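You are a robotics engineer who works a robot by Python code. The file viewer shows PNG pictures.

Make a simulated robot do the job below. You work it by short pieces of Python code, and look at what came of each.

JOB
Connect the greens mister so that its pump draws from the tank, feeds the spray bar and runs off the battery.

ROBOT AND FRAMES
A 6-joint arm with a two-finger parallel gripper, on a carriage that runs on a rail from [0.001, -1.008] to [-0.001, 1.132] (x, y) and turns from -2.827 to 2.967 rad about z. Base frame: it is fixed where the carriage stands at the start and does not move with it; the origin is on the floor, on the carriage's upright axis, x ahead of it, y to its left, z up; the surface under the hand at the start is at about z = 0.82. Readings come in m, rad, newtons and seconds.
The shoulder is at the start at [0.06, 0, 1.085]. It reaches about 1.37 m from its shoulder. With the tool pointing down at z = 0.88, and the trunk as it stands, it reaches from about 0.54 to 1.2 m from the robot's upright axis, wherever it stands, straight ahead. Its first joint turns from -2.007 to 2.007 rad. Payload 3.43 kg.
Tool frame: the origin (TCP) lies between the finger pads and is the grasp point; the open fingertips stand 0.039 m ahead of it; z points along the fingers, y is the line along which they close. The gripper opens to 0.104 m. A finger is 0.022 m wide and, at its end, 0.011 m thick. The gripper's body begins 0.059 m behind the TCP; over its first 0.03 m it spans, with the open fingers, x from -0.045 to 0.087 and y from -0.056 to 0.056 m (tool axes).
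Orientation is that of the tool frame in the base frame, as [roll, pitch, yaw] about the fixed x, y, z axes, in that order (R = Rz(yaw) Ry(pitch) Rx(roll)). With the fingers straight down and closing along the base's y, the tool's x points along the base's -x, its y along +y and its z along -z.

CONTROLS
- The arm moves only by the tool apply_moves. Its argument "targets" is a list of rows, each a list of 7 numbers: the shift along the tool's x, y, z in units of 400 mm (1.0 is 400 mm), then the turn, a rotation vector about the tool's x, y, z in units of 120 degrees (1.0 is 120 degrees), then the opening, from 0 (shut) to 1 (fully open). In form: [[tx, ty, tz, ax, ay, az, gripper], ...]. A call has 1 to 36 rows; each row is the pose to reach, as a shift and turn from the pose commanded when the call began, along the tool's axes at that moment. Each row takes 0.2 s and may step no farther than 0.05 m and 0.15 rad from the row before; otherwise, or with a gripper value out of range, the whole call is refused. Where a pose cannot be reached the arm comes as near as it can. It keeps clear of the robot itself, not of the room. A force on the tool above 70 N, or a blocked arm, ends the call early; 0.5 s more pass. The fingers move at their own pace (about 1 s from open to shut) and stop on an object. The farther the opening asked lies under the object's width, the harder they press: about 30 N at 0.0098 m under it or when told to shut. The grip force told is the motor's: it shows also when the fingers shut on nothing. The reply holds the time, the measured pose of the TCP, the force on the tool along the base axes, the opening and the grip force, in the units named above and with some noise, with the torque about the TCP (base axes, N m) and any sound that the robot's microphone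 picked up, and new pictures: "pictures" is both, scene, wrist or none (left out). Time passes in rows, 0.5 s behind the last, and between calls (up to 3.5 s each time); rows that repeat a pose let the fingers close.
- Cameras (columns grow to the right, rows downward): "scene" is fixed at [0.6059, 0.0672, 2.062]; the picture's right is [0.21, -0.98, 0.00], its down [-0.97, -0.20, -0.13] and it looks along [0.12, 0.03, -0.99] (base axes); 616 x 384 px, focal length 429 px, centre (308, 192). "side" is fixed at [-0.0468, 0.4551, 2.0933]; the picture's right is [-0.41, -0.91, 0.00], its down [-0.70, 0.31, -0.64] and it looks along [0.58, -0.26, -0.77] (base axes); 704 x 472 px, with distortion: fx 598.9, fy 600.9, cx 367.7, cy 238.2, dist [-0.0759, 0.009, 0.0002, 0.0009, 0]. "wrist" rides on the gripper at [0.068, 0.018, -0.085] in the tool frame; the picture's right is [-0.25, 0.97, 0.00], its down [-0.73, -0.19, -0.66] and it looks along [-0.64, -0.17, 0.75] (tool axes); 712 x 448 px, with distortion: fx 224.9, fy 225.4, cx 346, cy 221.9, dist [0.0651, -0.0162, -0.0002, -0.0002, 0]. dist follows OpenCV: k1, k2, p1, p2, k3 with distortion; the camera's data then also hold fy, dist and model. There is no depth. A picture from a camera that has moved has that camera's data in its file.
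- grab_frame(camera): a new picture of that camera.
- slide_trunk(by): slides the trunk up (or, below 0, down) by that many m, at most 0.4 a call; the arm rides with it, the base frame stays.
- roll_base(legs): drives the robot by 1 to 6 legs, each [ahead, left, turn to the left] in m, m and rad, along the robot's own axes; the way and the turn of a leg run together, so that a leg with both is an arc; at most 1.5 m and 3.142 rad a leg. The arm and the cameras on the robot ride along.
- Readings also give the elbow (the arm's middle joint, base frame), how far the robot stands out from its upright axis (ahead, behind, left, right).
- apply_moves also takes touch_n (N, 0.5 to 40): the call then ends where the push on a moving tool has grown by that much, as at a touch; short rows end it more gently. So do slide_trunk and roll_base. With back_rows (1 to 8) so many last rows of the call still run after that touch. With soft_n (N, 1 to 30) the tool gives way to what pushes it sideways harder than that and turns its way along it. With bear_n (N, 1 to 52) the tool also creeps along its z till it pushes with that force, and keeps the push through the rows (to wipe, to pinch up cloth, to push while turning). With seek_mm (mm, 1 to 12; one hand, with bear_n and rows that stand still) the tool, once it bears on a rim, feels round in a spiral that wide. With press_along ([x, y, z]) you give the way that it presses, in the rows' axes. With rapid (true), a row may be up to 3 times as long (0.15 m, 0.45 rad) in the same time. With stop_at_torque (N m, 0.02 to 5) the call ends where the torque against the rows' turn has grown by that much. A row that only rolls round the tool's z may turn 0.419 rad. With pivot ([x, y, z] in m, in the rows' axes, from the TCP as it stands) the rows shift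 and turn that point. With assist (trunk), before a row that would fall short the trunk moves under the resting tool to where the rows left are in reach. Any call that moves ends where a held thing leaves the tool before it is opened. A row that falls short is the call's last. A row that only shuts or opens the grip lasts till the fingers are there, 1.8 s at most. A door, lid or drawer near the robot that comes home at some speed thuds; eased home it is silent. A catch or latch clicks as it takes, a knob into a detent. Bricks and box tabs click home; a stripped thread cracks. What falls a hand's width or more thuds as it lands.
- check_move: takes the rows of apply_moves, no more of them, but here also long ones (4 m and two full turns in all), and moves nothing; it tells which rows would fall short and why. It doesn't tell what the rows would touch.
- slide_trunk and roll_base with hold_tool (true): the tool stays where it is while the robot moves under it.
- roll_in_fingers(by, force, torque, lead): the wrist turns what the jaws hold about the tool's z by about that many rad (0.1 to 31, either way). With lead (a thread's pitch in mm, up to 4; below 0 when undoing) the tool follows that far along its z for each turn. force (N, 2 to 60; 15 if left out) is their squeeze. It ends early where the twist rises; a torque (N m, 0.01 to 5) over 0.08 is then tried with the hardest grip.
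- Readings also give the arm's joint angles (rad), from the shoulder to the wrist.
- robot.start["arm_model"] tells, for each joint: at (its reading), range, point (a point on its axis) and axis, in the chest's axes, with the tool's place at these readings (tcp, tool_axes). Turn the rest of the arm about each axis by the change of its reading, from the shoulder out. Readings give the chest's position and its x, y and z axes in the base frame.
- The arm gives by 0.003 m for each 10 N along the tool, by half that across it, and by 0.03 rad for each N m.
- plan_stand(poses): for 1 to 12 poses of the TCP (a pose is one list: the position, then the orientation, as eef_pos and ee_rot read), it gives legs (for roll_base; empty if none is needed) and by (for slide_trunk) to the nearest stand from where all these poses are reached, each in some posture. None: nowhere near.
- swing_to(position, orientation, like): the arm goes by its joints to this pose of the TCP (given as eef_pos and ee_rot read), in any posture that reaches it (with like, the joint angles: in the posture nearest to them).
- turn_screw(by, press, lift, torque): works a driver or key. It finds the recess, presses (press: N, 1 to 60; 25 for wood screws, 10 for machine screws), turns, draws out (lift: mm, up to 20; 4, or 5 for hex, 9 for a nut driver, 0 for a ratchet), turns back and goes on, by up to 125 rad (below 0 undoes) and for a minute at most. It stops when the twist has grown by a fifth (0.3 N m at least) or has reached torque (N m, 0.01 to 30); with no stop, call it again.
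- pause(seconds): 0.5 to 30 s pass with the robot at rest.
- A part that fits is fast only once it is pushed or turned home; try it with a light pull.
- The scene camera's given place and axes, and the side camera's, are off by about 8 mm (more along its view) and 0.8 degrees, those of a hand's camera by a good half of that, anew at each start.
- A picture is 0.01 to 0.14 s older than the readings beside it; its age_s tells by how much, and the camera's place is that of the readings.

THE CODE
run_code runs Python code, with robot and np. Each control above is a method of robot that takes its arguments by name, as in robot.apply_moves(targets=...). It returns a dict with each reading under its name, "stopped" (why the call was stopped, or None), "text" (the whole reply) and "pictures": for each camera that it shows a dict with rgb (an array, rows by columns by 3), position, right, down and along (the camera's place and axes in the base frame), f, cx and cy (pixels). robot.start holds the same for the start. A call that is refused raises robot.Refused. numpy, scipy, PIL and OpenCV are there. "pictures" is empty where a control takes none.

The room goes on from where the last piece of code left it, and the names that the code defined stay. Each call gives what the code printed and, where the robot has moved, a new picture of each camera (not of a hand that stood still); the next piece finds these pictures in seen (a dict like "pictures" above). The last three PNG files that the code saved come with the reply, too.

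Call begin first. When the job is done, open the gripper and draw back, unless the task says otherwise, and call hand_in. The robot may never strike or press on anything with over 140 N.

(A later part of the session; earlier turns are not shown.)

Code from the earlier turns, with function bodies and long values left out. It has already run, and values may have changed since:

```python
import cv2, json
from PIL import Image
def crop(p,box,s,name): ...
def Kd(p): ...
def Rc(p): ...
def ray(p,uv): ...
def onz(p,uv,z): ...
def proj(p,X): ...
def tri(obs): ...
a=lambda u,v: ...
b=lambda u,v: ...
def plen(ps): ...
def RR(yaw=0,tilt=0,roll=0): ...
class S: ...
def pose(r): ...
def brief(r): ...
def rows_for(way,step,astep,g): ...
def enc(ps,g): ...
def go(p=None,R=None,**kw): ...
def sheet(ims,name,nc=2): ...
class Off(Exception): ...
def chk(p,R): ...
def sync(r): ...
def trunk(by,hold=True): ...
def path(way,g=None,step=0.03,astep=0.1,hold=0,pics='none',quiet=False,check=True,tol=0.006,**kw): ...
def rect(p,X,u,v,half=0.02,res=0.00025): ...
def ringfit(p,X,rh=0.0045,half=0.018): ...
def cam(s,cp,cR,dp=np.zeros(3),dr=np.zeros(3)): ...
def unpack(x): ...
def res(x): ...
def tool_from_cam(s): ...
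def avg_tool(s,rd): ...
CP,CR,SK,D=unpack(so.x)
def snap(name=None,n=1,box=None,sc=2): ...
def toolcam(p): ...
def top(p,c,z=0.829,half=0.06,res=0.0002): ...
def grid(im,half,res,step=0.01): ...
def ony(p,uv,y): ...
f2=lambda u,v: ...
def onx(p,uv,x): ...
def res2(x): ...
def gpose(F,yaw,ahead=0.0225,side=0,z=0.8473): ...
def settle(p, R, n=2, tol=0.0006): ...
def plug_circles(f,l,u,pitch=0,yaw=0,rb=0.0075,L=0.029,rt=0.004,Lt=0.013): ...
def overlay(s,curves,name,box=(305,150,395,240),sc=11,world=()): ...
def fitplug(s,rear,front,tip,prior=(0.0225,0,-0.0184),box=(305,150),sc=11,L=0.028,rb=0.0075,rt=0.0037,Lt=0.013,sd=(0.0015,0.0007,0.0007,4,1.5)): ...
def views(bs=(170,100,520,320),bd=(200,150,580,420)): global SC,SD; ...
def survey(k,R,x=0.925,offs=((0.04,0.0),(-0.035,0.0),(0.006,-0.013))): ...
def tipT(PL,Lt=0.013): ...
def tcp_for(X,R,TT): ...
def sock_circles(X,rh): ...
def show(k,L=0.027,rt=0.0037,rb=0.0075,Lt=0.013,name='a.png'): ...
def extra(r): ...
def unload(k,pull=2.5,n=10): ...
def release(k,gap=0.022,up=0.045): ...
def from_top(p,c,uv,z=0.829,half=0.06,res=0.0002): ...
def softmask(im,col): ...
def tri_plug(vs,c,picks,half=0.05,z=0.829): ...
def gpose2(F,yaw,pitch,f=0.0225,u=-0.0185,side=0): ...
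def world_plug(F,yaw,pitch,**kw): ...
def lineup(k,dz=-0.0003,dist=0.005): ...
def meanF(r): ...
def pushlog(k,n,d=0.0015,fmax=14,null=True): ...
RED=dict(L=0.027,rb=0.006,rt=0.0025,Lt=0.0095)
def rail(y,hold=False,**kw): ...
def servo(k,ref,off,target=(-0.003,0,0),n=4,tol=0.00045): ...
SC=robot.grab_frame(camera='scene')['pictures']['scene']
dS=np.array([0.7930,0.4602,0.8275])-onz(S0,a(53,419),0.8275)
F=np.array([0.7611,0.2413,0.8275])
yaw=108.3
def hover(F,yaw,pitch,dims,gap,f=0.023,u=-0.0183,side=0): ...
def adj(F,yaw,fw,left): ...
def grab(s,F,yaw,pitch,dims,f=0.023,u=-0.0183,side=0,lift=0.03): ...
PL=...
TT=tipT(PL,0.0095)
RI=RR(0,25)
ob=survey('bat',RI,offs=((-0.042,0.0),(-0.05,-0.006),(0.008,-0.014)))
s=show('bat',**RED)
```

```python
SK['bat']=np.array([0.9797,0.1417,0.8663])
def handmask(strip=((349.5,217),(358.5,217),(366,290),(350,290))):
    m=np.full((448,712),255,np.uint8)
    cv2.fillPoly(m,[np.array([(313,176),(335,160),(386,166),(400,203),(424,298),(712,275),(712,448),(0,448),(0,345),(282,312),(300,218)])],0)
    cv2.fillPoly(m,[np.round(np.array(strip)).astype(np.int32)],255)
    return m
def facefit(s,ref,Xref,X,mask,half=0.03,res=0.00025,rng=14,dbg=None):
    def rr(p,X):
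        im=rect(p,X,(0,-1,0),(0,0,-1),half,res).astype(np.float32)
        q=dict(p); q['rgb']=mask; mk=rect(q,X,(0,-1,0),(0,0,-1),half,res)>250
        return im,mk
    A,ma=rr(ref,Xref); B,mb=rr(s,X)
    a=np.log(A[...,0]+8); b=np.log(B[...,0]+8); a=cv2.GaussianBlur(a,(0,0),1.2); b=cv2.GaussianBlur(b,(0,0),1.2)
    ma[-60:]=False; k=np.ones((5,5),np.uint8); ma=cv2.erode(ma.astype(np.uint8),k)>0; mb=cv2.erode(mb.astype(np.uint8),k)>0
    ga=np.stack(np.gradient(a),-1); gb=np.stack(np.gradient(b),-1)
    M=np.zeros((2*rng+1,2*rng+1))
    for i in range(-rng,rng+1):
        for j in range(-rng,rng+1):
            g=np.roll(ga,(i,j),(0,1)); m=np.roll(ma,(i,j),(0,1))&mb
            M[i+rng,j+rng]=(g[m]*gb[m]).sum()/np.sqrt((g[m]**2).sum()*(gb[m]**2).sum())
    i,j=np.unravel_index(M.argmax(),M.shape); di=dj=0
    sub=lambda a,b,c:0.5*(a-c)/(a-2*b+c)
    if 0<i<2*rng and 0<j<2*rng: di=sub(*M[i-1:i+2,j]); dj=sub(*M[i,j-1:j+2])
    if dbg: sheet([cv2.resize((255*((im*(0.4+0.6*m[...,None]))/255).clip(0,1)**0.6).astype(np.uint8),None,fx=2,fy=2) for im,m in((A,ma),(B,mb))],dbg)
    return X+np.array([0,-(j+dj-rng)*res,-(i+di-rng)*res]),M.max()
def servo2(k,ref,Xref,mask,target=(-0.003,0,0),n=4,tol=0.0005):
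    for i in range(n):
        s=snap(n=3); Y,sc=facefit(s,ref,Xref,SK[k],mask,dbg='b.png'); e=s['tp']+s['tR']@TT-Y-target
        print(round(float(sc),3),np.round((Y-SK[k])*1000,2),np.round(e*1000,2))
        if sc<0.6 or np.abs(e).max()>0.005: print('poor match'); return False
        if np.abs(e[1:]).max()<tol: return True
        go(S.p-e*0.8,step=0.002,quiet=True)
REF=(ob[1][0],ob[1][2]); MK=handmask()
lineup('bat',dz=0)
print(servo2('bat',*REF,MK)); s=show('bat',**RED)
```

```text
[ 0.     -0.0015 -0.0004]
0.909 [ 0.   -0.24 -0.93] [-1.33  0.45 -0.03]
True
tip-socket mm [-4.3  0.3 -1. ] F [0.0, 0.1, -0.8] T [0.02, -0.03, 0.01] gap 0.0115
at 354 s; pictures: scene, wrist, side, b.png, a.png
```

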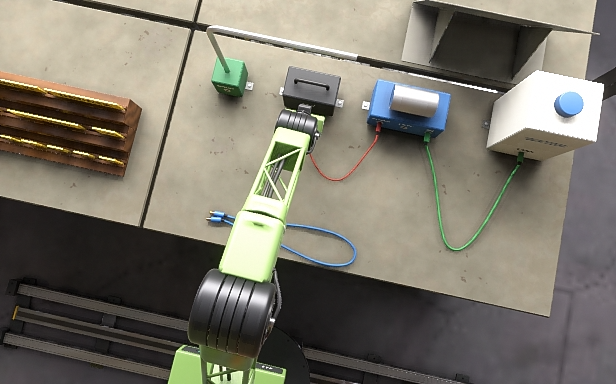

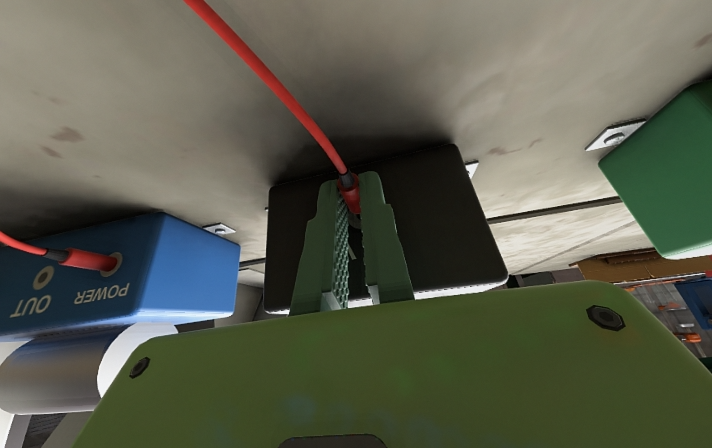

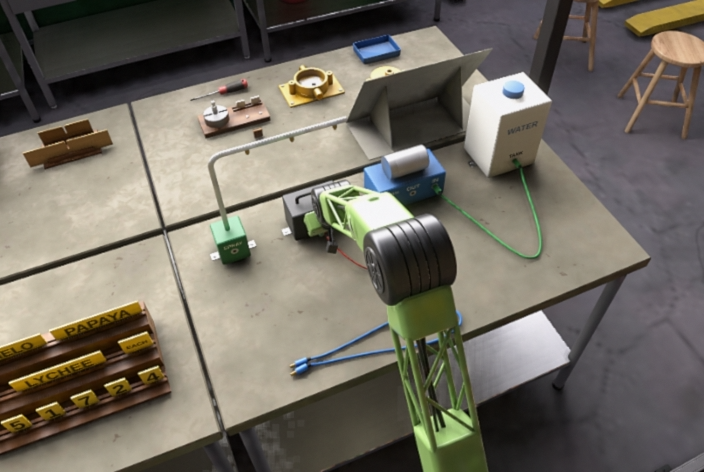

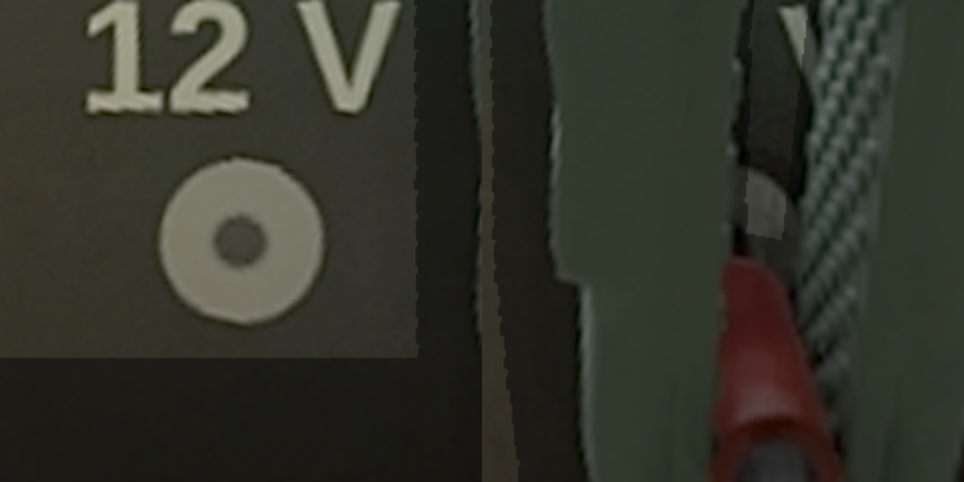

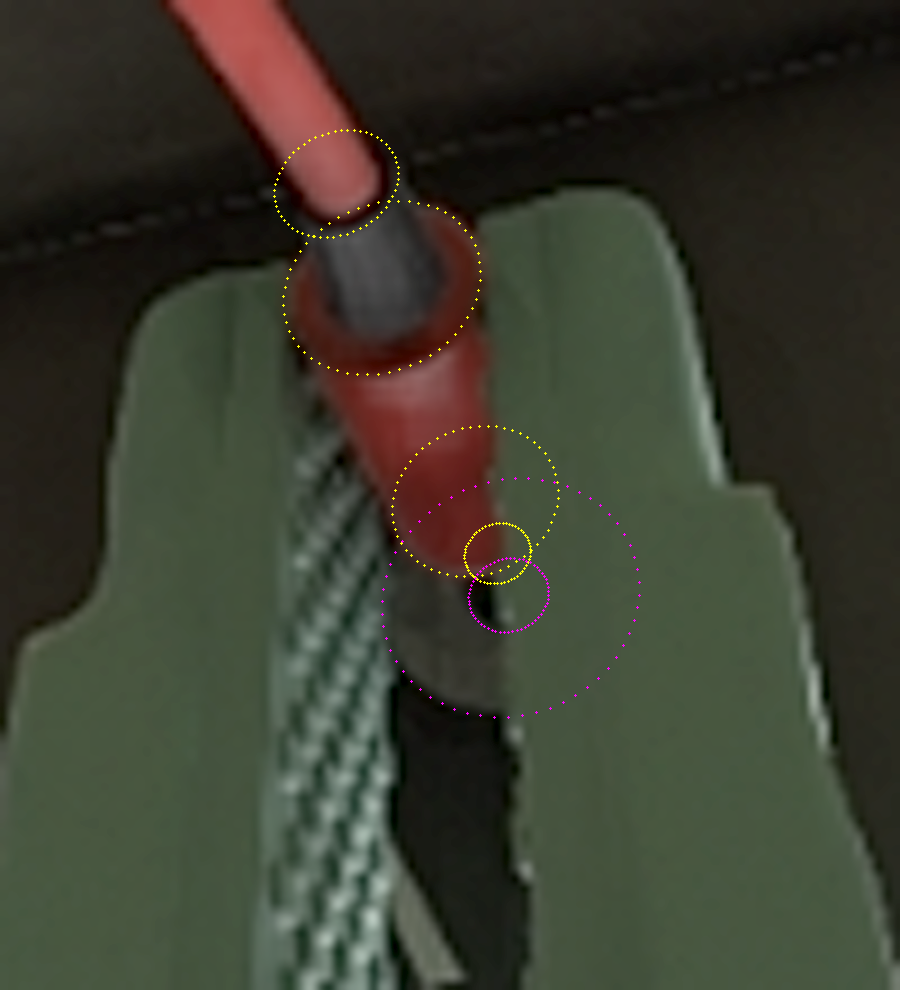

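```python
go(S.p+[0.0015,0,0.0002],step=0.002,quiet=True)
pushlog('bat',6,d=0.0013,fmax=7)
Fm=meanF(S.r); p,R=pose(S.r); dep=(p+R@TT-SK['bat'])[0]
if dep>0.002 or np.linalg.norm(Fm)<5: pushlog('bat',14,d=0.0012,fmax=16)
s=show('bat',**RED)
```

```text
[-2.8 -1.1 -0.9] [0.0, 0.0, -0.02] 0.0115 ['mean force: [-0.23, -0.06, -0.38]']
[-1.9 -0.5  0.8] [0.06, -0.01, 0.02] 0.0115 ['mean force: [0.29, 0.28, 0.2]']
[ 0.8 -0.6 -1.1] [0.04, -0.02, 0.07] 0.0121 ['mean force: [-0.62, 2.76, 1.0]']
[ 0.6 -0.2 -1.2] [-0.01, 0.07, -0.01] 0.0121 ['mean force: [-2.02, -0.65, -0.24]']
[ 2.2  0.7 -0.7] [-0.04, 0.11, 0.0] 0.0121 ['mean force: [-3.96, 0.04, -0.69]']
[ 4.3  1.4 -1.2] [-0.02, 0.13, -0.01] 0.0121 ['mean force: [-5.98, -0.11, -0.71]']
[ 4.5  1.4 -1.2] [0.03, 0.13, 0.01] 0.0121 ['mean force: [-7.25, 0.66, -0.73]']
[ 4.5  0.5 -0.7] [0.01, 0.27, 0.06] 0.0121 ['mean force: [-9.84, 0.85, -2.94]']
[ 5.6  1.5 -0.5] [0.0, 0.24, 0.03] 0.0121 ['mean force: [-11.35, 0.49, -0.76]']
[ 5.8  1.1 -0.9] [-0.01, 0.22, 0.0] 0.0121 ['mean force: [-8.99, 0.08, -0.81]']
[ 7.7  0.3 -0.2] [-0.03, 0.16, 0.0] 0.0121 ['mean force: [-8.92, 0.19, -1.25]', 'heard: snap']
[ 9.  -0.5 -0.8] [-0.06, 0.18, -0.09] 0.0121 ['mean force: [-8.98, -2.49, -1.21]']
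[ 9.1 -0.4 -0.7] [-0.06, 0.27, -0.05] 0.0121 ['mean force: [-12.46, -1.88, 0.71]']
[ 9.3 -0.5 -0.6] [0.08, 0.44, 0.04] 0.0121 ['mean force: [-17.52, 0.92, -2.04]']
tip-socket mm [ 8.9  0.1 -0.2] F [-18.3, 2.6, -2.1] T [0.06, 0.41, 0.11] gap 0.0121
at 368 s; pictures: scene, wrist, side, a.png
```

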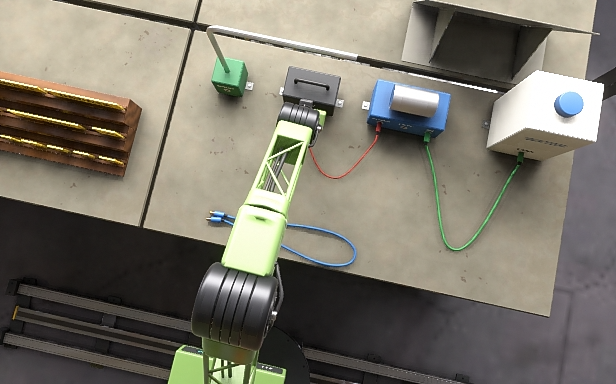

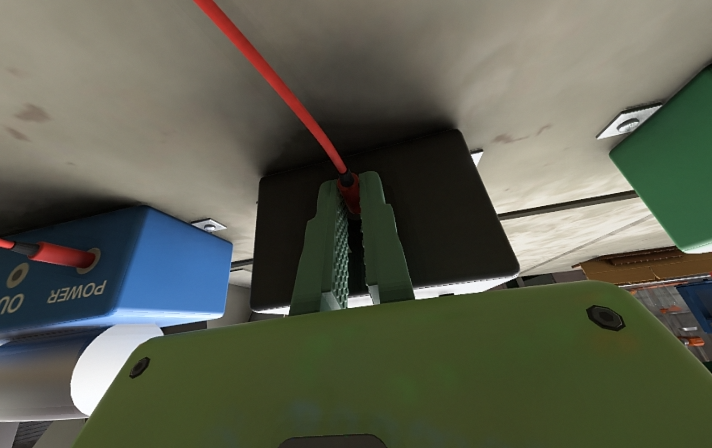

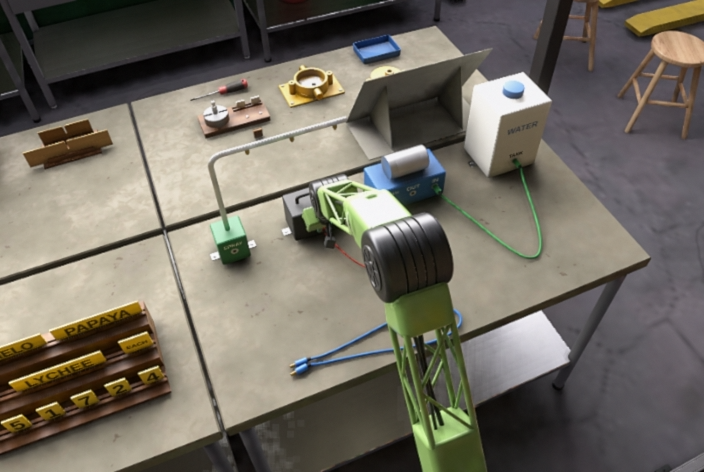

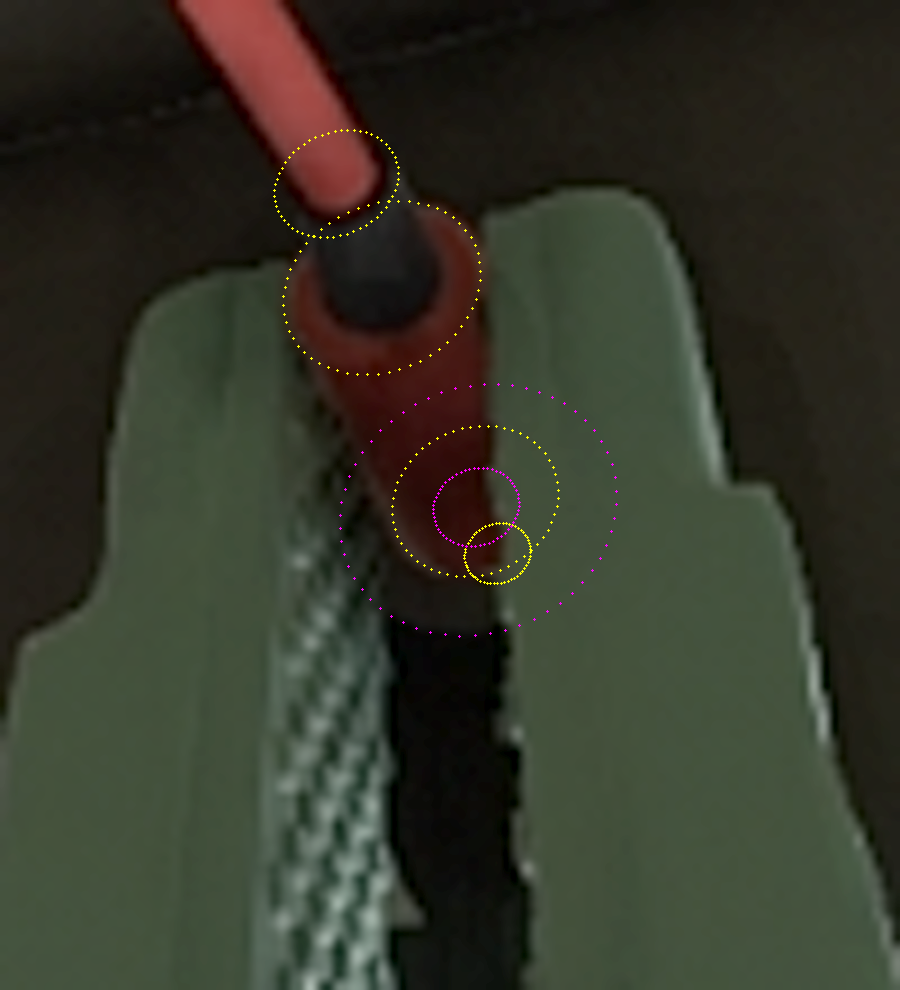

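```python
pushlog('bat',1,d=0.0008,fmax=30)
unload('bat',pull=2)
release('bat',gap=0.02)
go((0.86,0.15,0.96),RR(0,15),step=0.015,g=0.3); s=snap('b.png',2,(60,60,500,320),3)
print(onz(SC,(213,215),0.829)+dS,onz(SC,(211,220),0.829)+dS)
rail(0.28)
go((0.75,0.30,0.95),RR(15,5),step=0.02)
go((0.625,0.33,0.92),RR(20,5),step=0.02); A=snap(n=2); print(S.r['joint angles'])
go((0.60,0.36,0.91),RR(95,0),step=0.02); B=snap(n=2); print(S.r['joint angles'])
sheet([grid(top(p,(0.60,0.32),half=0.06),0.06,0.0002) for p in (A,B)],'a.png',2)
```

```text
[ 9.3 -0.3 -0.4] [0.1, 0.34, 0.07] 0.0121 ['mean force: [-18.11, 2.51, -0.08]']
[ 9.3 -0.3 -0.4] [-18.2, 3.3, 0.1] ['mean force: [-17.72, 2.79, -0.11]']
[ 9.3 -0.3 -0.4] [-18.4, 3.5, -0.2] ['mean force: [-17.9, 3.03, 0.19]']
[ 9.3 -0.5 -0.4] [-8.9, 0.2, 1.1] ['mean force: [-9.97, 0.41, 0.94]']
[ 9.3 -0.5 -0.3] [-3.4, 2.0, 0.8] ['mean force: [-3.03, 1.93, 1.85]']
[ 9.3 -0.5 -0.3] [-3.4, 3.0, 1.3] ['mean force: [-3.15, 2.56, 1.69]']
[ 9.2 -0.4 -0.4] [-1.8, 2.9, 1.4] ['mean force: [-0.68, 2.54, 1.64]']
[ 9.2 -0.5 -0.3] [3.6, 1.5, 1.5] ['mean force: [3.1, 1.7, 2.16]']
t 375.7 p [0.9533 0.1434 0.8824] dp [-0.2  1.3 -0.8] dR [-0.34  0.13 -0.25] F [0.3, 1.0, 0.4] T [0.01, -0.04, 0.0] gap 0.0206 gf 0.0 stop None []
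['mean force: [0.8, 0.52, 0.81]']
t 378.7 p [0.9345 0.1432 0.9299] dp [ 1.   1.1 -0.3] dR [-0.34  0.13 -0.25] F [0.2, 0.0, 0.0] T [0.01, 0.0, 0.02] gap 0.0206 gf 0.1 stop None []
[]
t 380.4 p [0.8597 0.1515 0.9592] dp [-0.3  1.5 -0.8] dR [-0.09 -0.13 -0.06] F [-0.1, 0.0, -0.3] T [-0.02, 0.01, 0.0] gap 0.0311 gf 0.1 stop None []
[0.6206 0.3409 0.829 ] [0.6055 0.3432 0.829 ]
t 382.2 p [0.8599 0.2581 0.9596] dp [0. 0. 0.] dR [0. 0. 0.] F [-0.5, 0.0, 0.3] T [0.01, 0.02, 0.0] gap 0.0311 gf 0.1 stop None []
base [0.0, 0.2793, 0.7677] [0.0026, 0.2791, -0.013] [0.016, 0.433, 0.0, 1.705, 0.003, 0.738, -0.026]
t 383.9 p [0.7522 0.3025 0.9518] dp [2.2 2.5 1.8] dR [-0.13 -0.31 -0.09] F [0.6, 0.0, -0.3] T [-0.01, 0.0, 0.01] gap 0.0311 gf 0.0 stop None []
t 385.7 p [0.6258 0.3298 0.9208] dp [ 0.8 -0.2  0.8] dR [-0.12 -0.09  0.07] F [-0.4, -0.7, -0.7] T [0.0, 0.03, -0.02] gap 0.0311 gf 0.1 stop None []
[-0.094, 0.222, 0.0, 2.149, 0.033, 0.688, -0.293]
t 389.4 p [0.6006 0.3603 0.9112] dp [0.6 0.3 1.2] dR [ 0.   -0.03  0.26] F [-0.1, 0.3, 0.5] T [0.01, 0.02, -0.02] gap 0.0311 gf 0.1 stop None []
[-0.161, 0.225, 0.0, 2.168, 0.0, 0.749, -1.51]
at 390 s; pictures: scene, wrist, side, b.png, a.png
```

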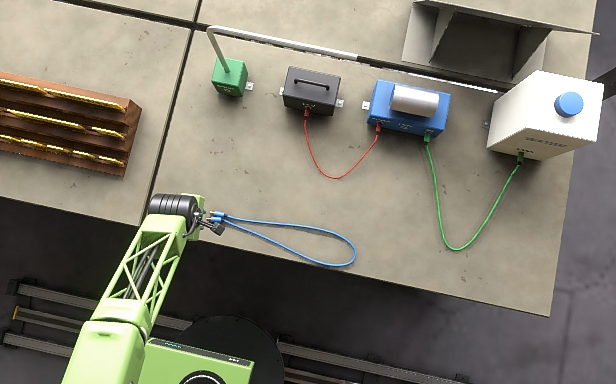

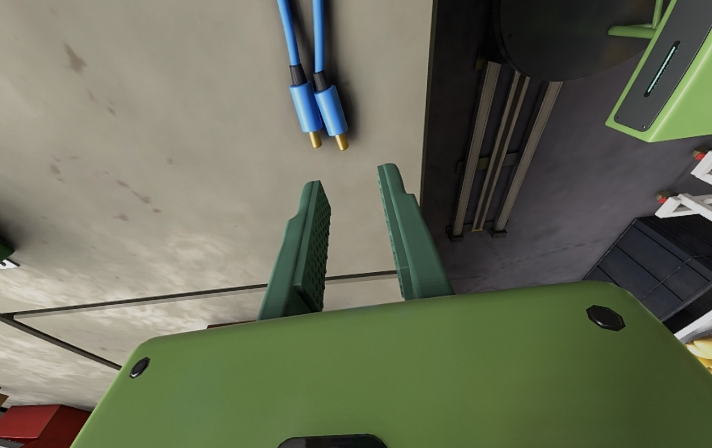

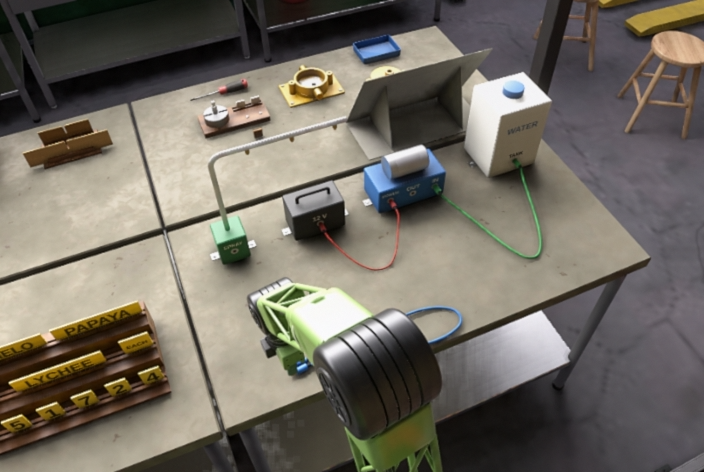

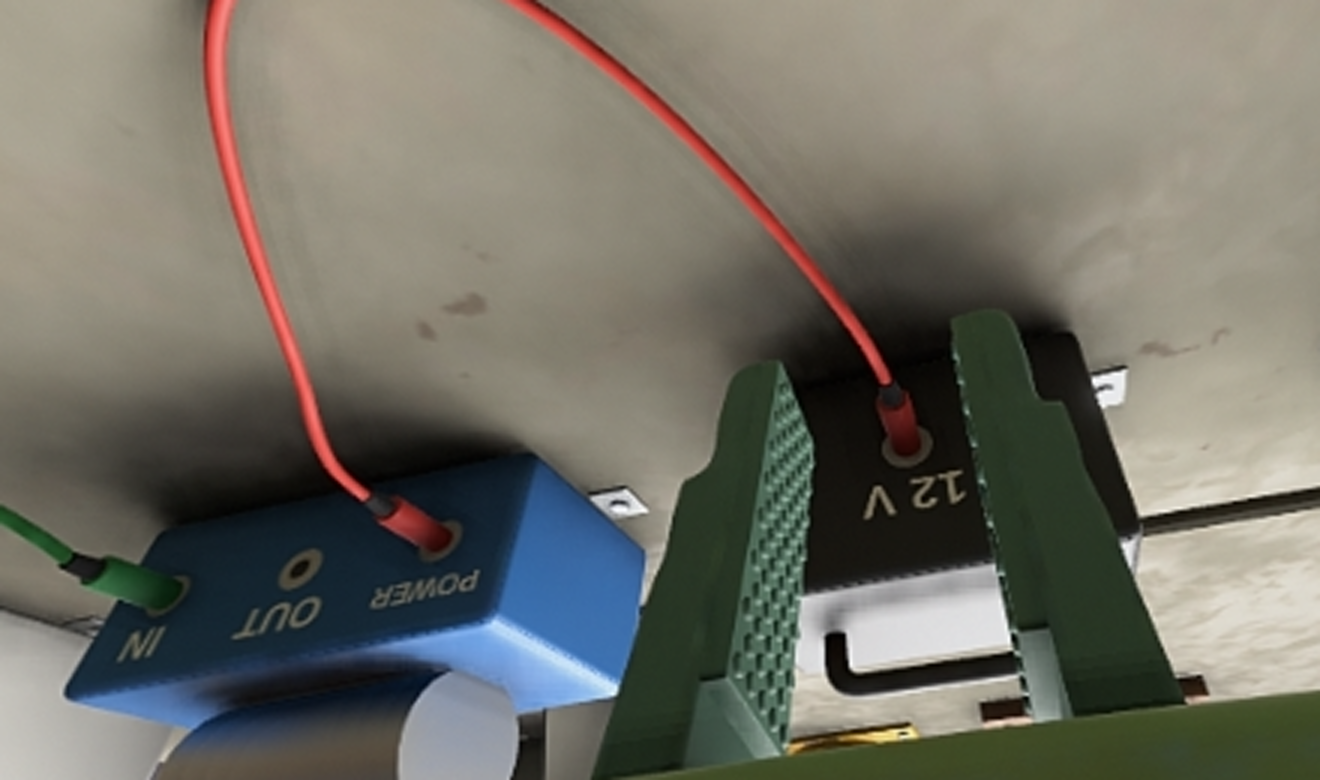

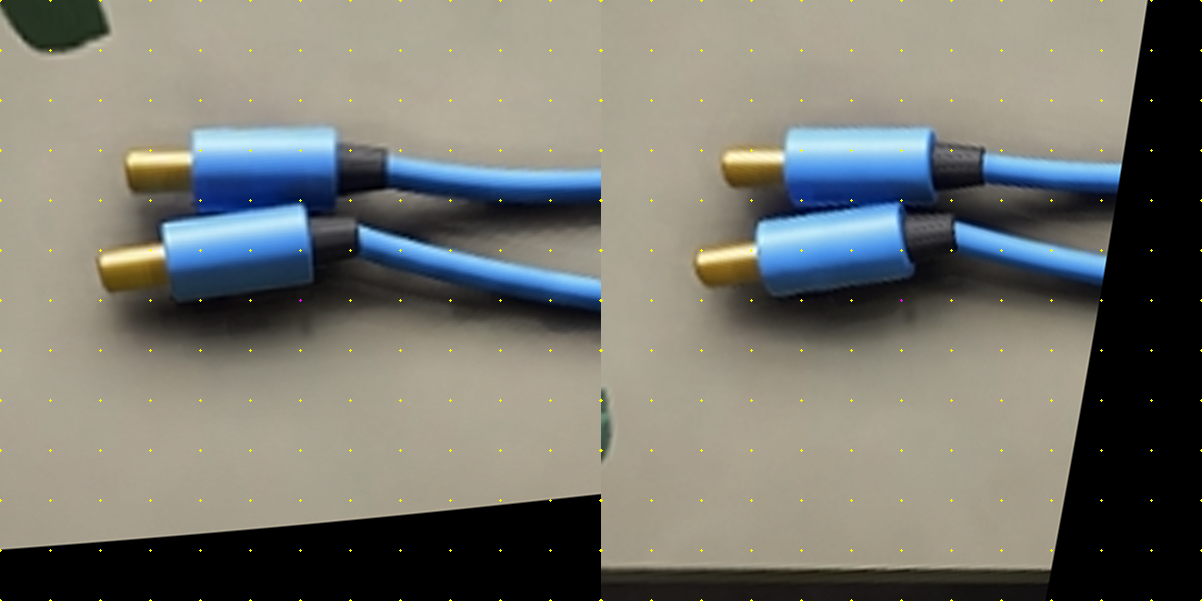

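```python
go((0.62,0.27,0.90),RR(90,0),step=0.015,g=0.018/0.104); B=snap(n=2)
Image.fromarray(grid(top(B,(0.61,0.26),z=0.826,half=0.08,res=0.0002),0.08,0.0002)).save('a.png')
```

```text
t 391.7 p [0.6198 0.271  0.9006] dp [-0.2  1.   0.6] dR [0.06 0.09 0.1 ] F [0.7, 0.9, -0.3] T [-0.04, -0.01, 0.02] gap 0.0183 gf 0.1 stop None []
at 392 s; pictures: scene, wrist, side, a.png
```

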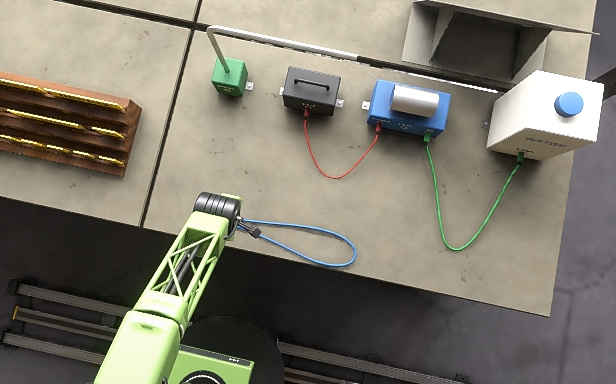

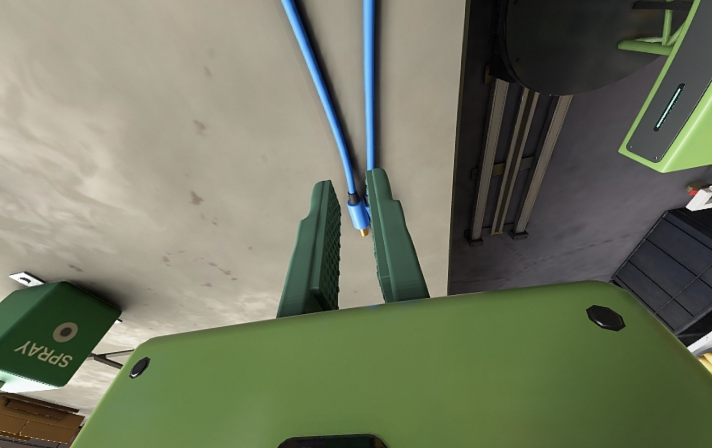

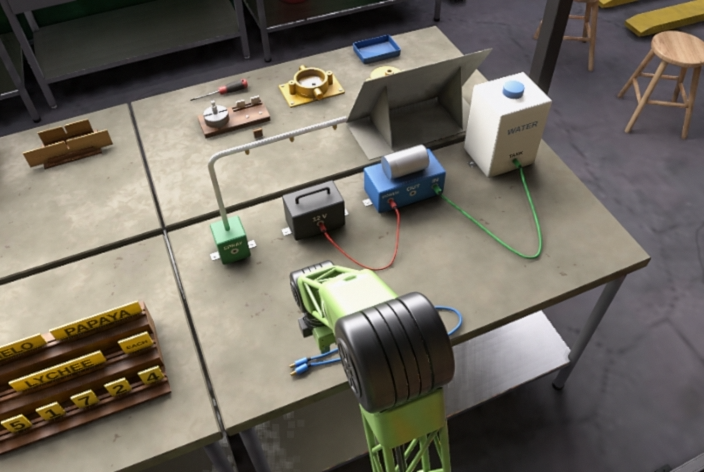

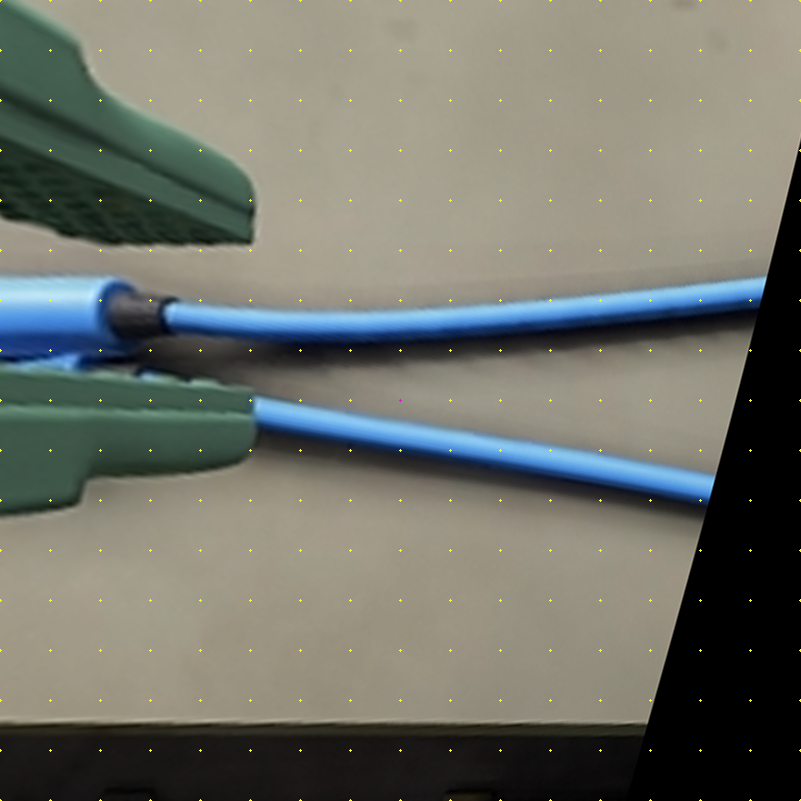

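```python
go((0.628,0.235,0.865),RR(94,0),step=0.01,quiet=True)
print(settle(np.array((0.628,0.235,0.862)),RR(94,0),n=1))
go((0.628,0.235,0.8440),step=0.0015,touch_n=3)
s=snap('b.png',1,(250,80,470,280),4)
go(g=0.0035/0.104,hold=3)
go(S.p+[0.004,0,0.006],step=0.003,quiet=True)
go((0.71,0.24,0.851),RR(84,0),step=0.006)
s=snap('a.png',1,(150,40,570,320),3)
```

```text
[ 0.0001 -0.0022 -0.0047]
STOPPED: stopped in row 13: the force on the tool changed by as much as was asked; the commanded pose now lies on the row's line, as far along as the tool got
t 398.4 p [0.6277 0.2333 0.8439] dp [0. 0. 0.] dR [0. 0. 0.] F [0.3, 0.9, -0.1] T [-0.01, 0.04, 0.01] gap 0.0183 gf 0.0 stop stopped in row 13: the force on the tool changed by as much as was asked; the commanded pose now lies on the row's line, as far along as the tool got []
t 400.0 p [0.6287 0.2325 0.8441] dp [ 1.  -0.8  0.2] dR [0. 0. 0.] F [0.4, 0.3, -0.1] T [0.0, 0.0, -0.01] gap 0.0056 gf 8.4 stop None []
t 404.3 p [0.7109 0.2393 0.8525] dp [ 0.9 -0.7  1.5] dR [-0.02 -0.2  -0.26] F [0.0, 0.3, -0.2] T [-0.01, 0.01, -0.04] gap 0.0056 gf 8.2 stop None []
at 405 s; pictures: scene, wrist, side, b.png, a.png
```

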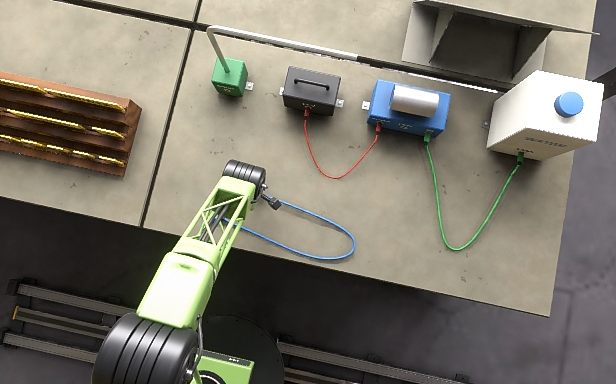

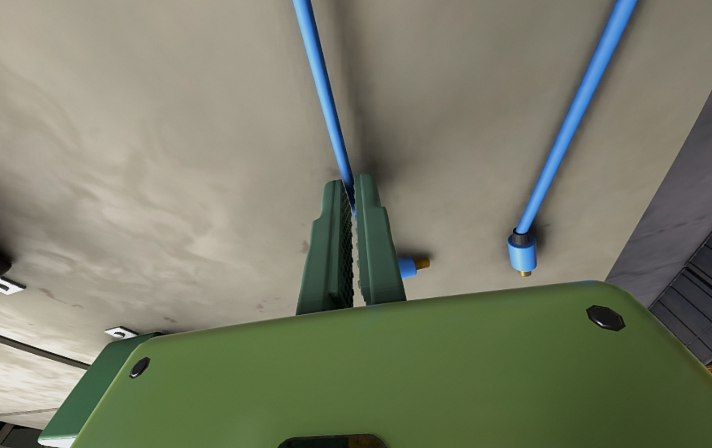

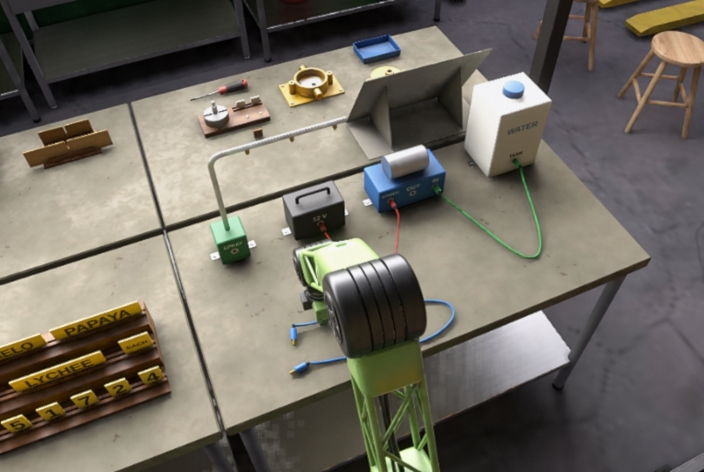

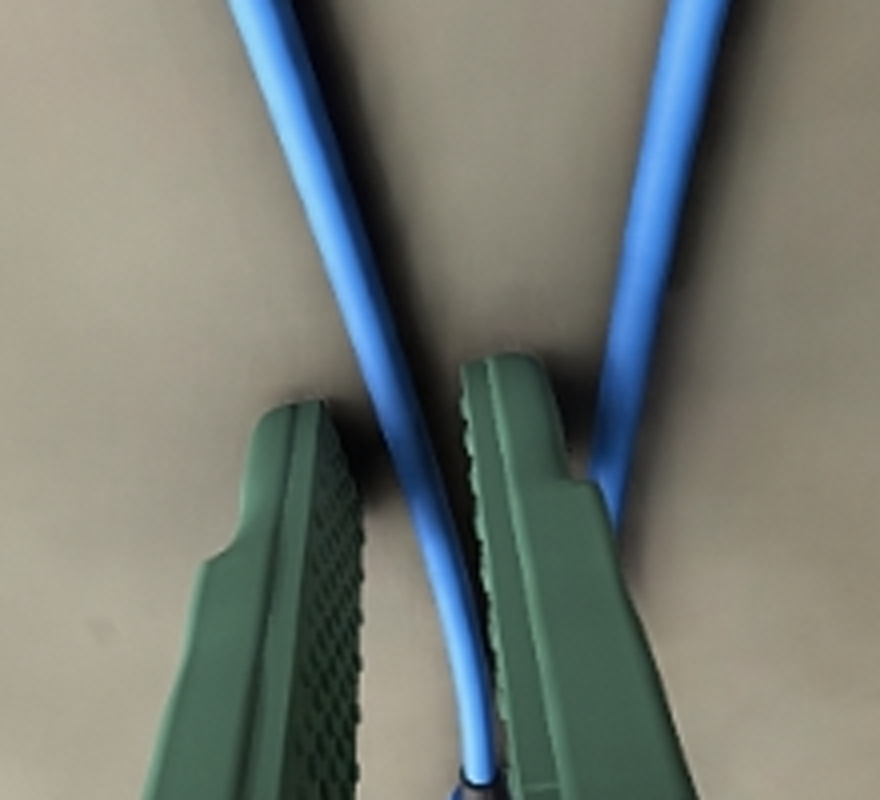

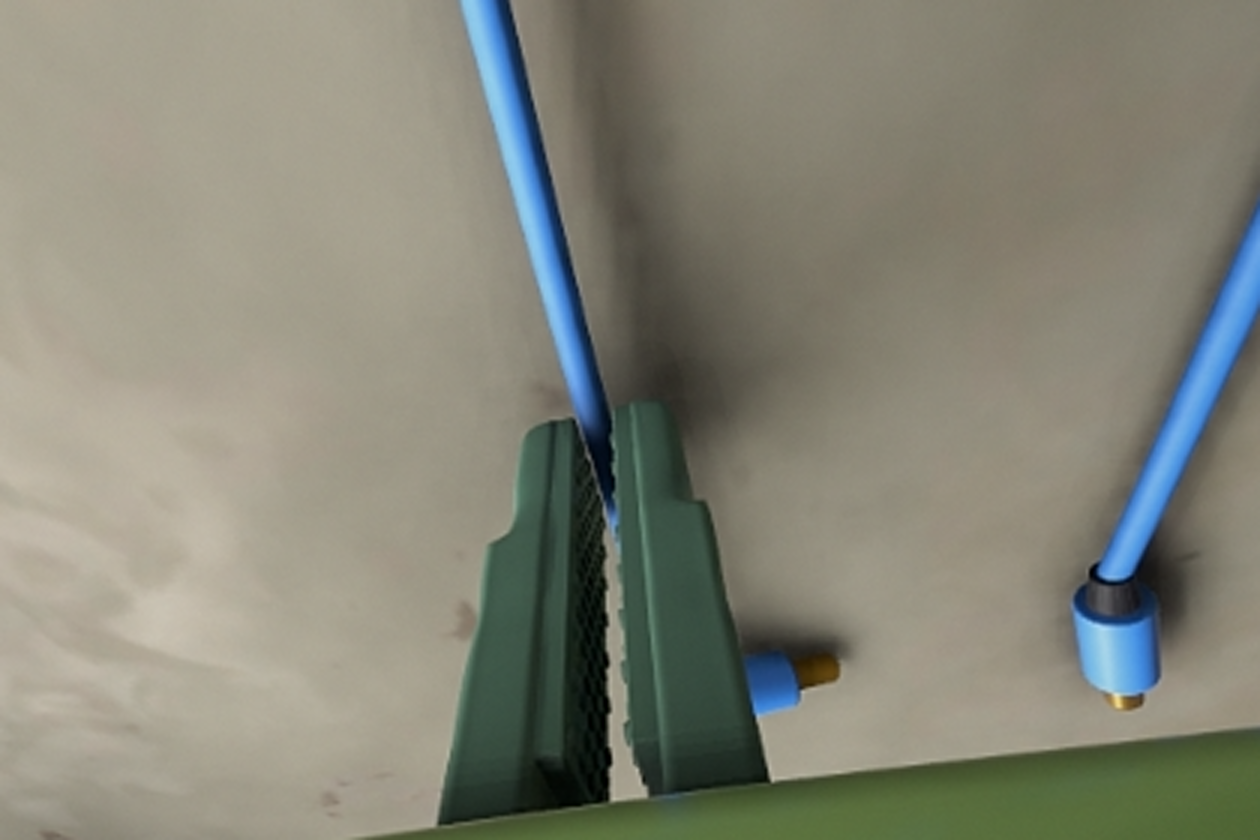

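```python
path([((0.77,0.275,0.851),RR(72,0)),((0.775,0.255,0.851),RR(72,0)),((0.765,0.23,0.851),RR(72,0)),((0.735,0.225,0.851),RR(75,0))],step=0.006)
go(S.p+[0,0,-0.004],step=0.002,quiet=True)
go(g=0.02/0.104,hold=2,quiet=True)
go(S.p+[0,0,0.06],step=0.01,quiet=True)
go((0.77,0.34,0.91),RR(75,0),step=0.015,g=0.3); B=snap(n=2)
Image.fromarray(grid(top(B,(0.76,0.31),half=0.08),0.08,0.0002)).save('a.png')
```

```text
t 410.5 p [0.7351 0.2231 0.8521] dp [ 0.1 -1.9  1.1] dR [-0.12 -0.24 -0.08] F [0.6, 0.5, -0.1] T [-0.01, 0.01, 0.02] gap 0.0056 gf 8.1 stop None []
t 416.4 p [0.7693 0.3396 0.9097] dp [-0.7 -0.4 -0.3] dR [-0.12 -0.24 -0.19] F [0.0, 0.1, 0.1] T [0.02, 0.01, 0.01] gap 0.0316 gf 0.0 stop None []
at 417 s; pictures: scene, wrist, side, a.png
```

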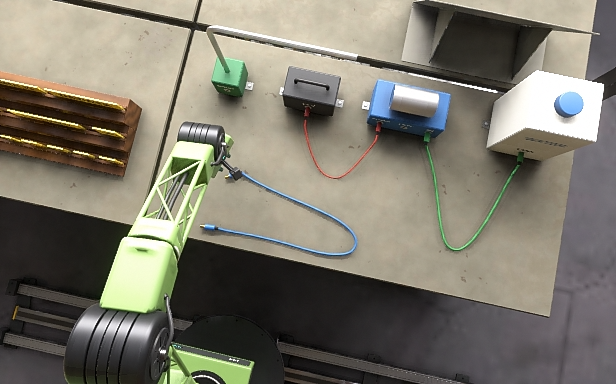

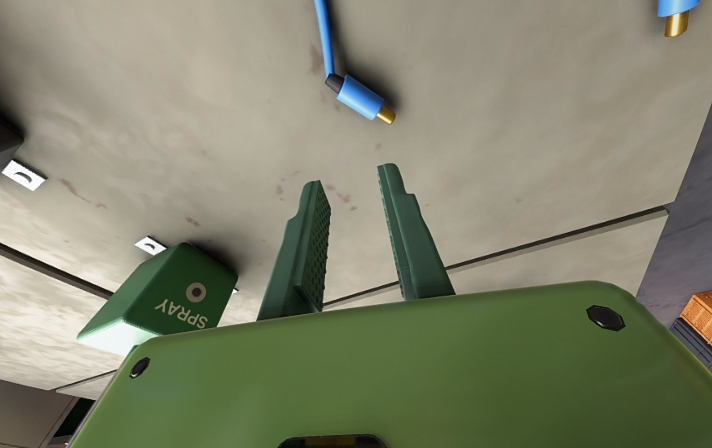

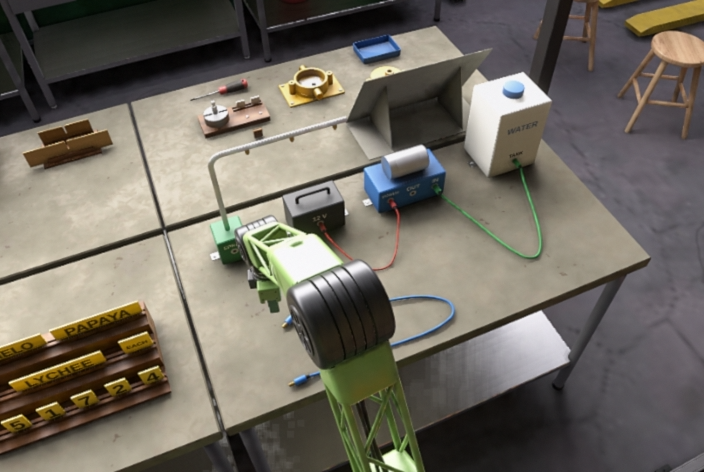

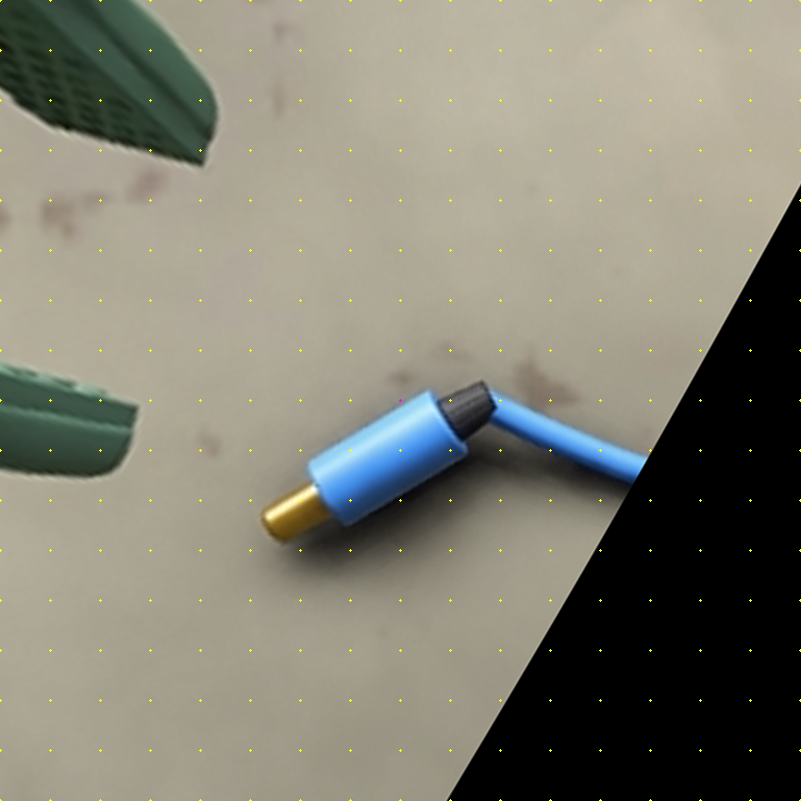

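```python
go((0.755,0.335,0.895),RR(32,20),step=0.015); A=snap(n=2)
sheet([grid(top(p,(0.75,0.315),half=0.05),0.05,0.0002) for p in (A,B)],'a.png',2)
```

```text
t 419.2 p [0.7556 0.3352 0.8971] dp [0.6 0.2 2.1] dR [ 0.04 -0.11 -0.12] F [-0.6, -1.5, -0.2] T [-0.02, 0.02, 0.01] gap 0.0316 gf 0.1 stop None []
at 420 s; pictures: scene, wrist, side, a.png
```

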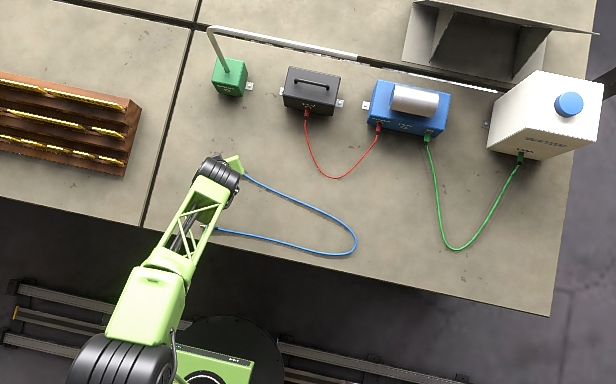

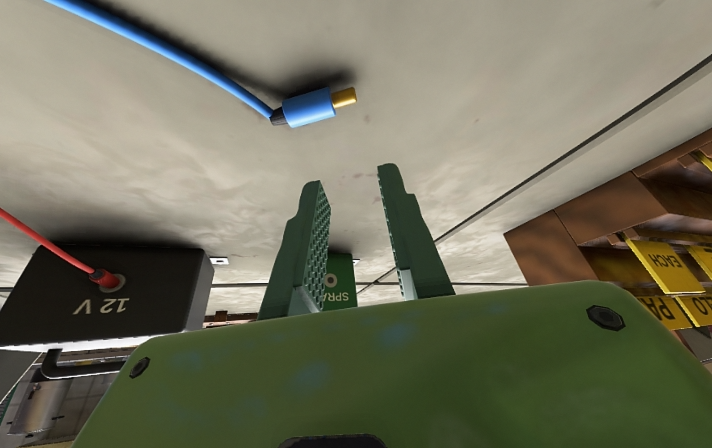

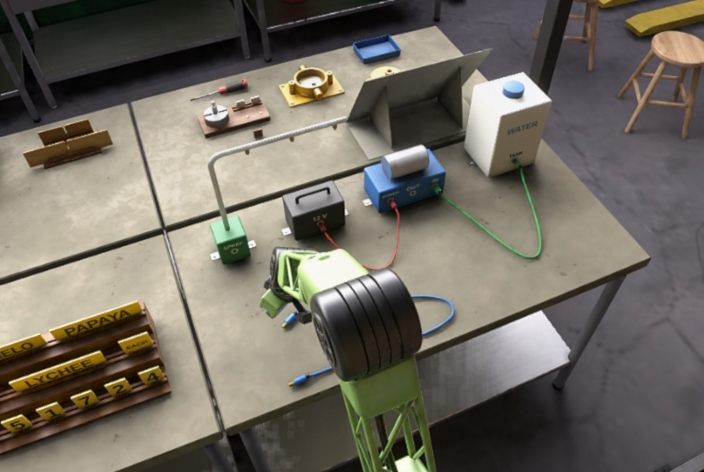

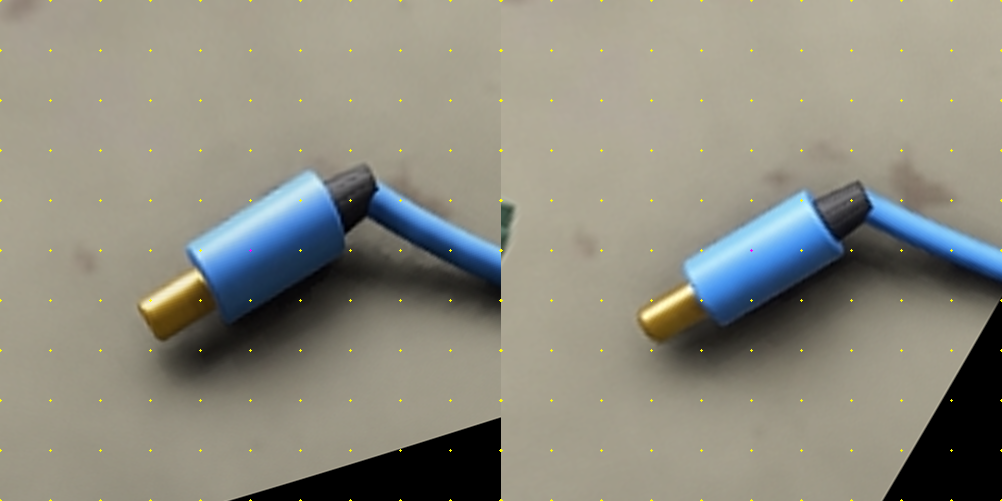

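```python
HOSE=dict(L=0.027,rb=0.0075,rt=0.0037,Lt=0.013)
F=np.array([0.7415,0.3240,0.829]); yaw=121.7
s=hover(F,yaw,0,HOSE,0.024,f=0.0235,u=-0.018)
```

```text
[0.7538 0.304  0.847 ]
[ 0.0003  0.0009 -0.0009]
[0.7553 0.3048 0.8687] [0.058, 0.513, 0.0, 1.82, 0.389, 1.103, -2.423]
at 427 s; pictures: scene, wrist, side, a.png
```

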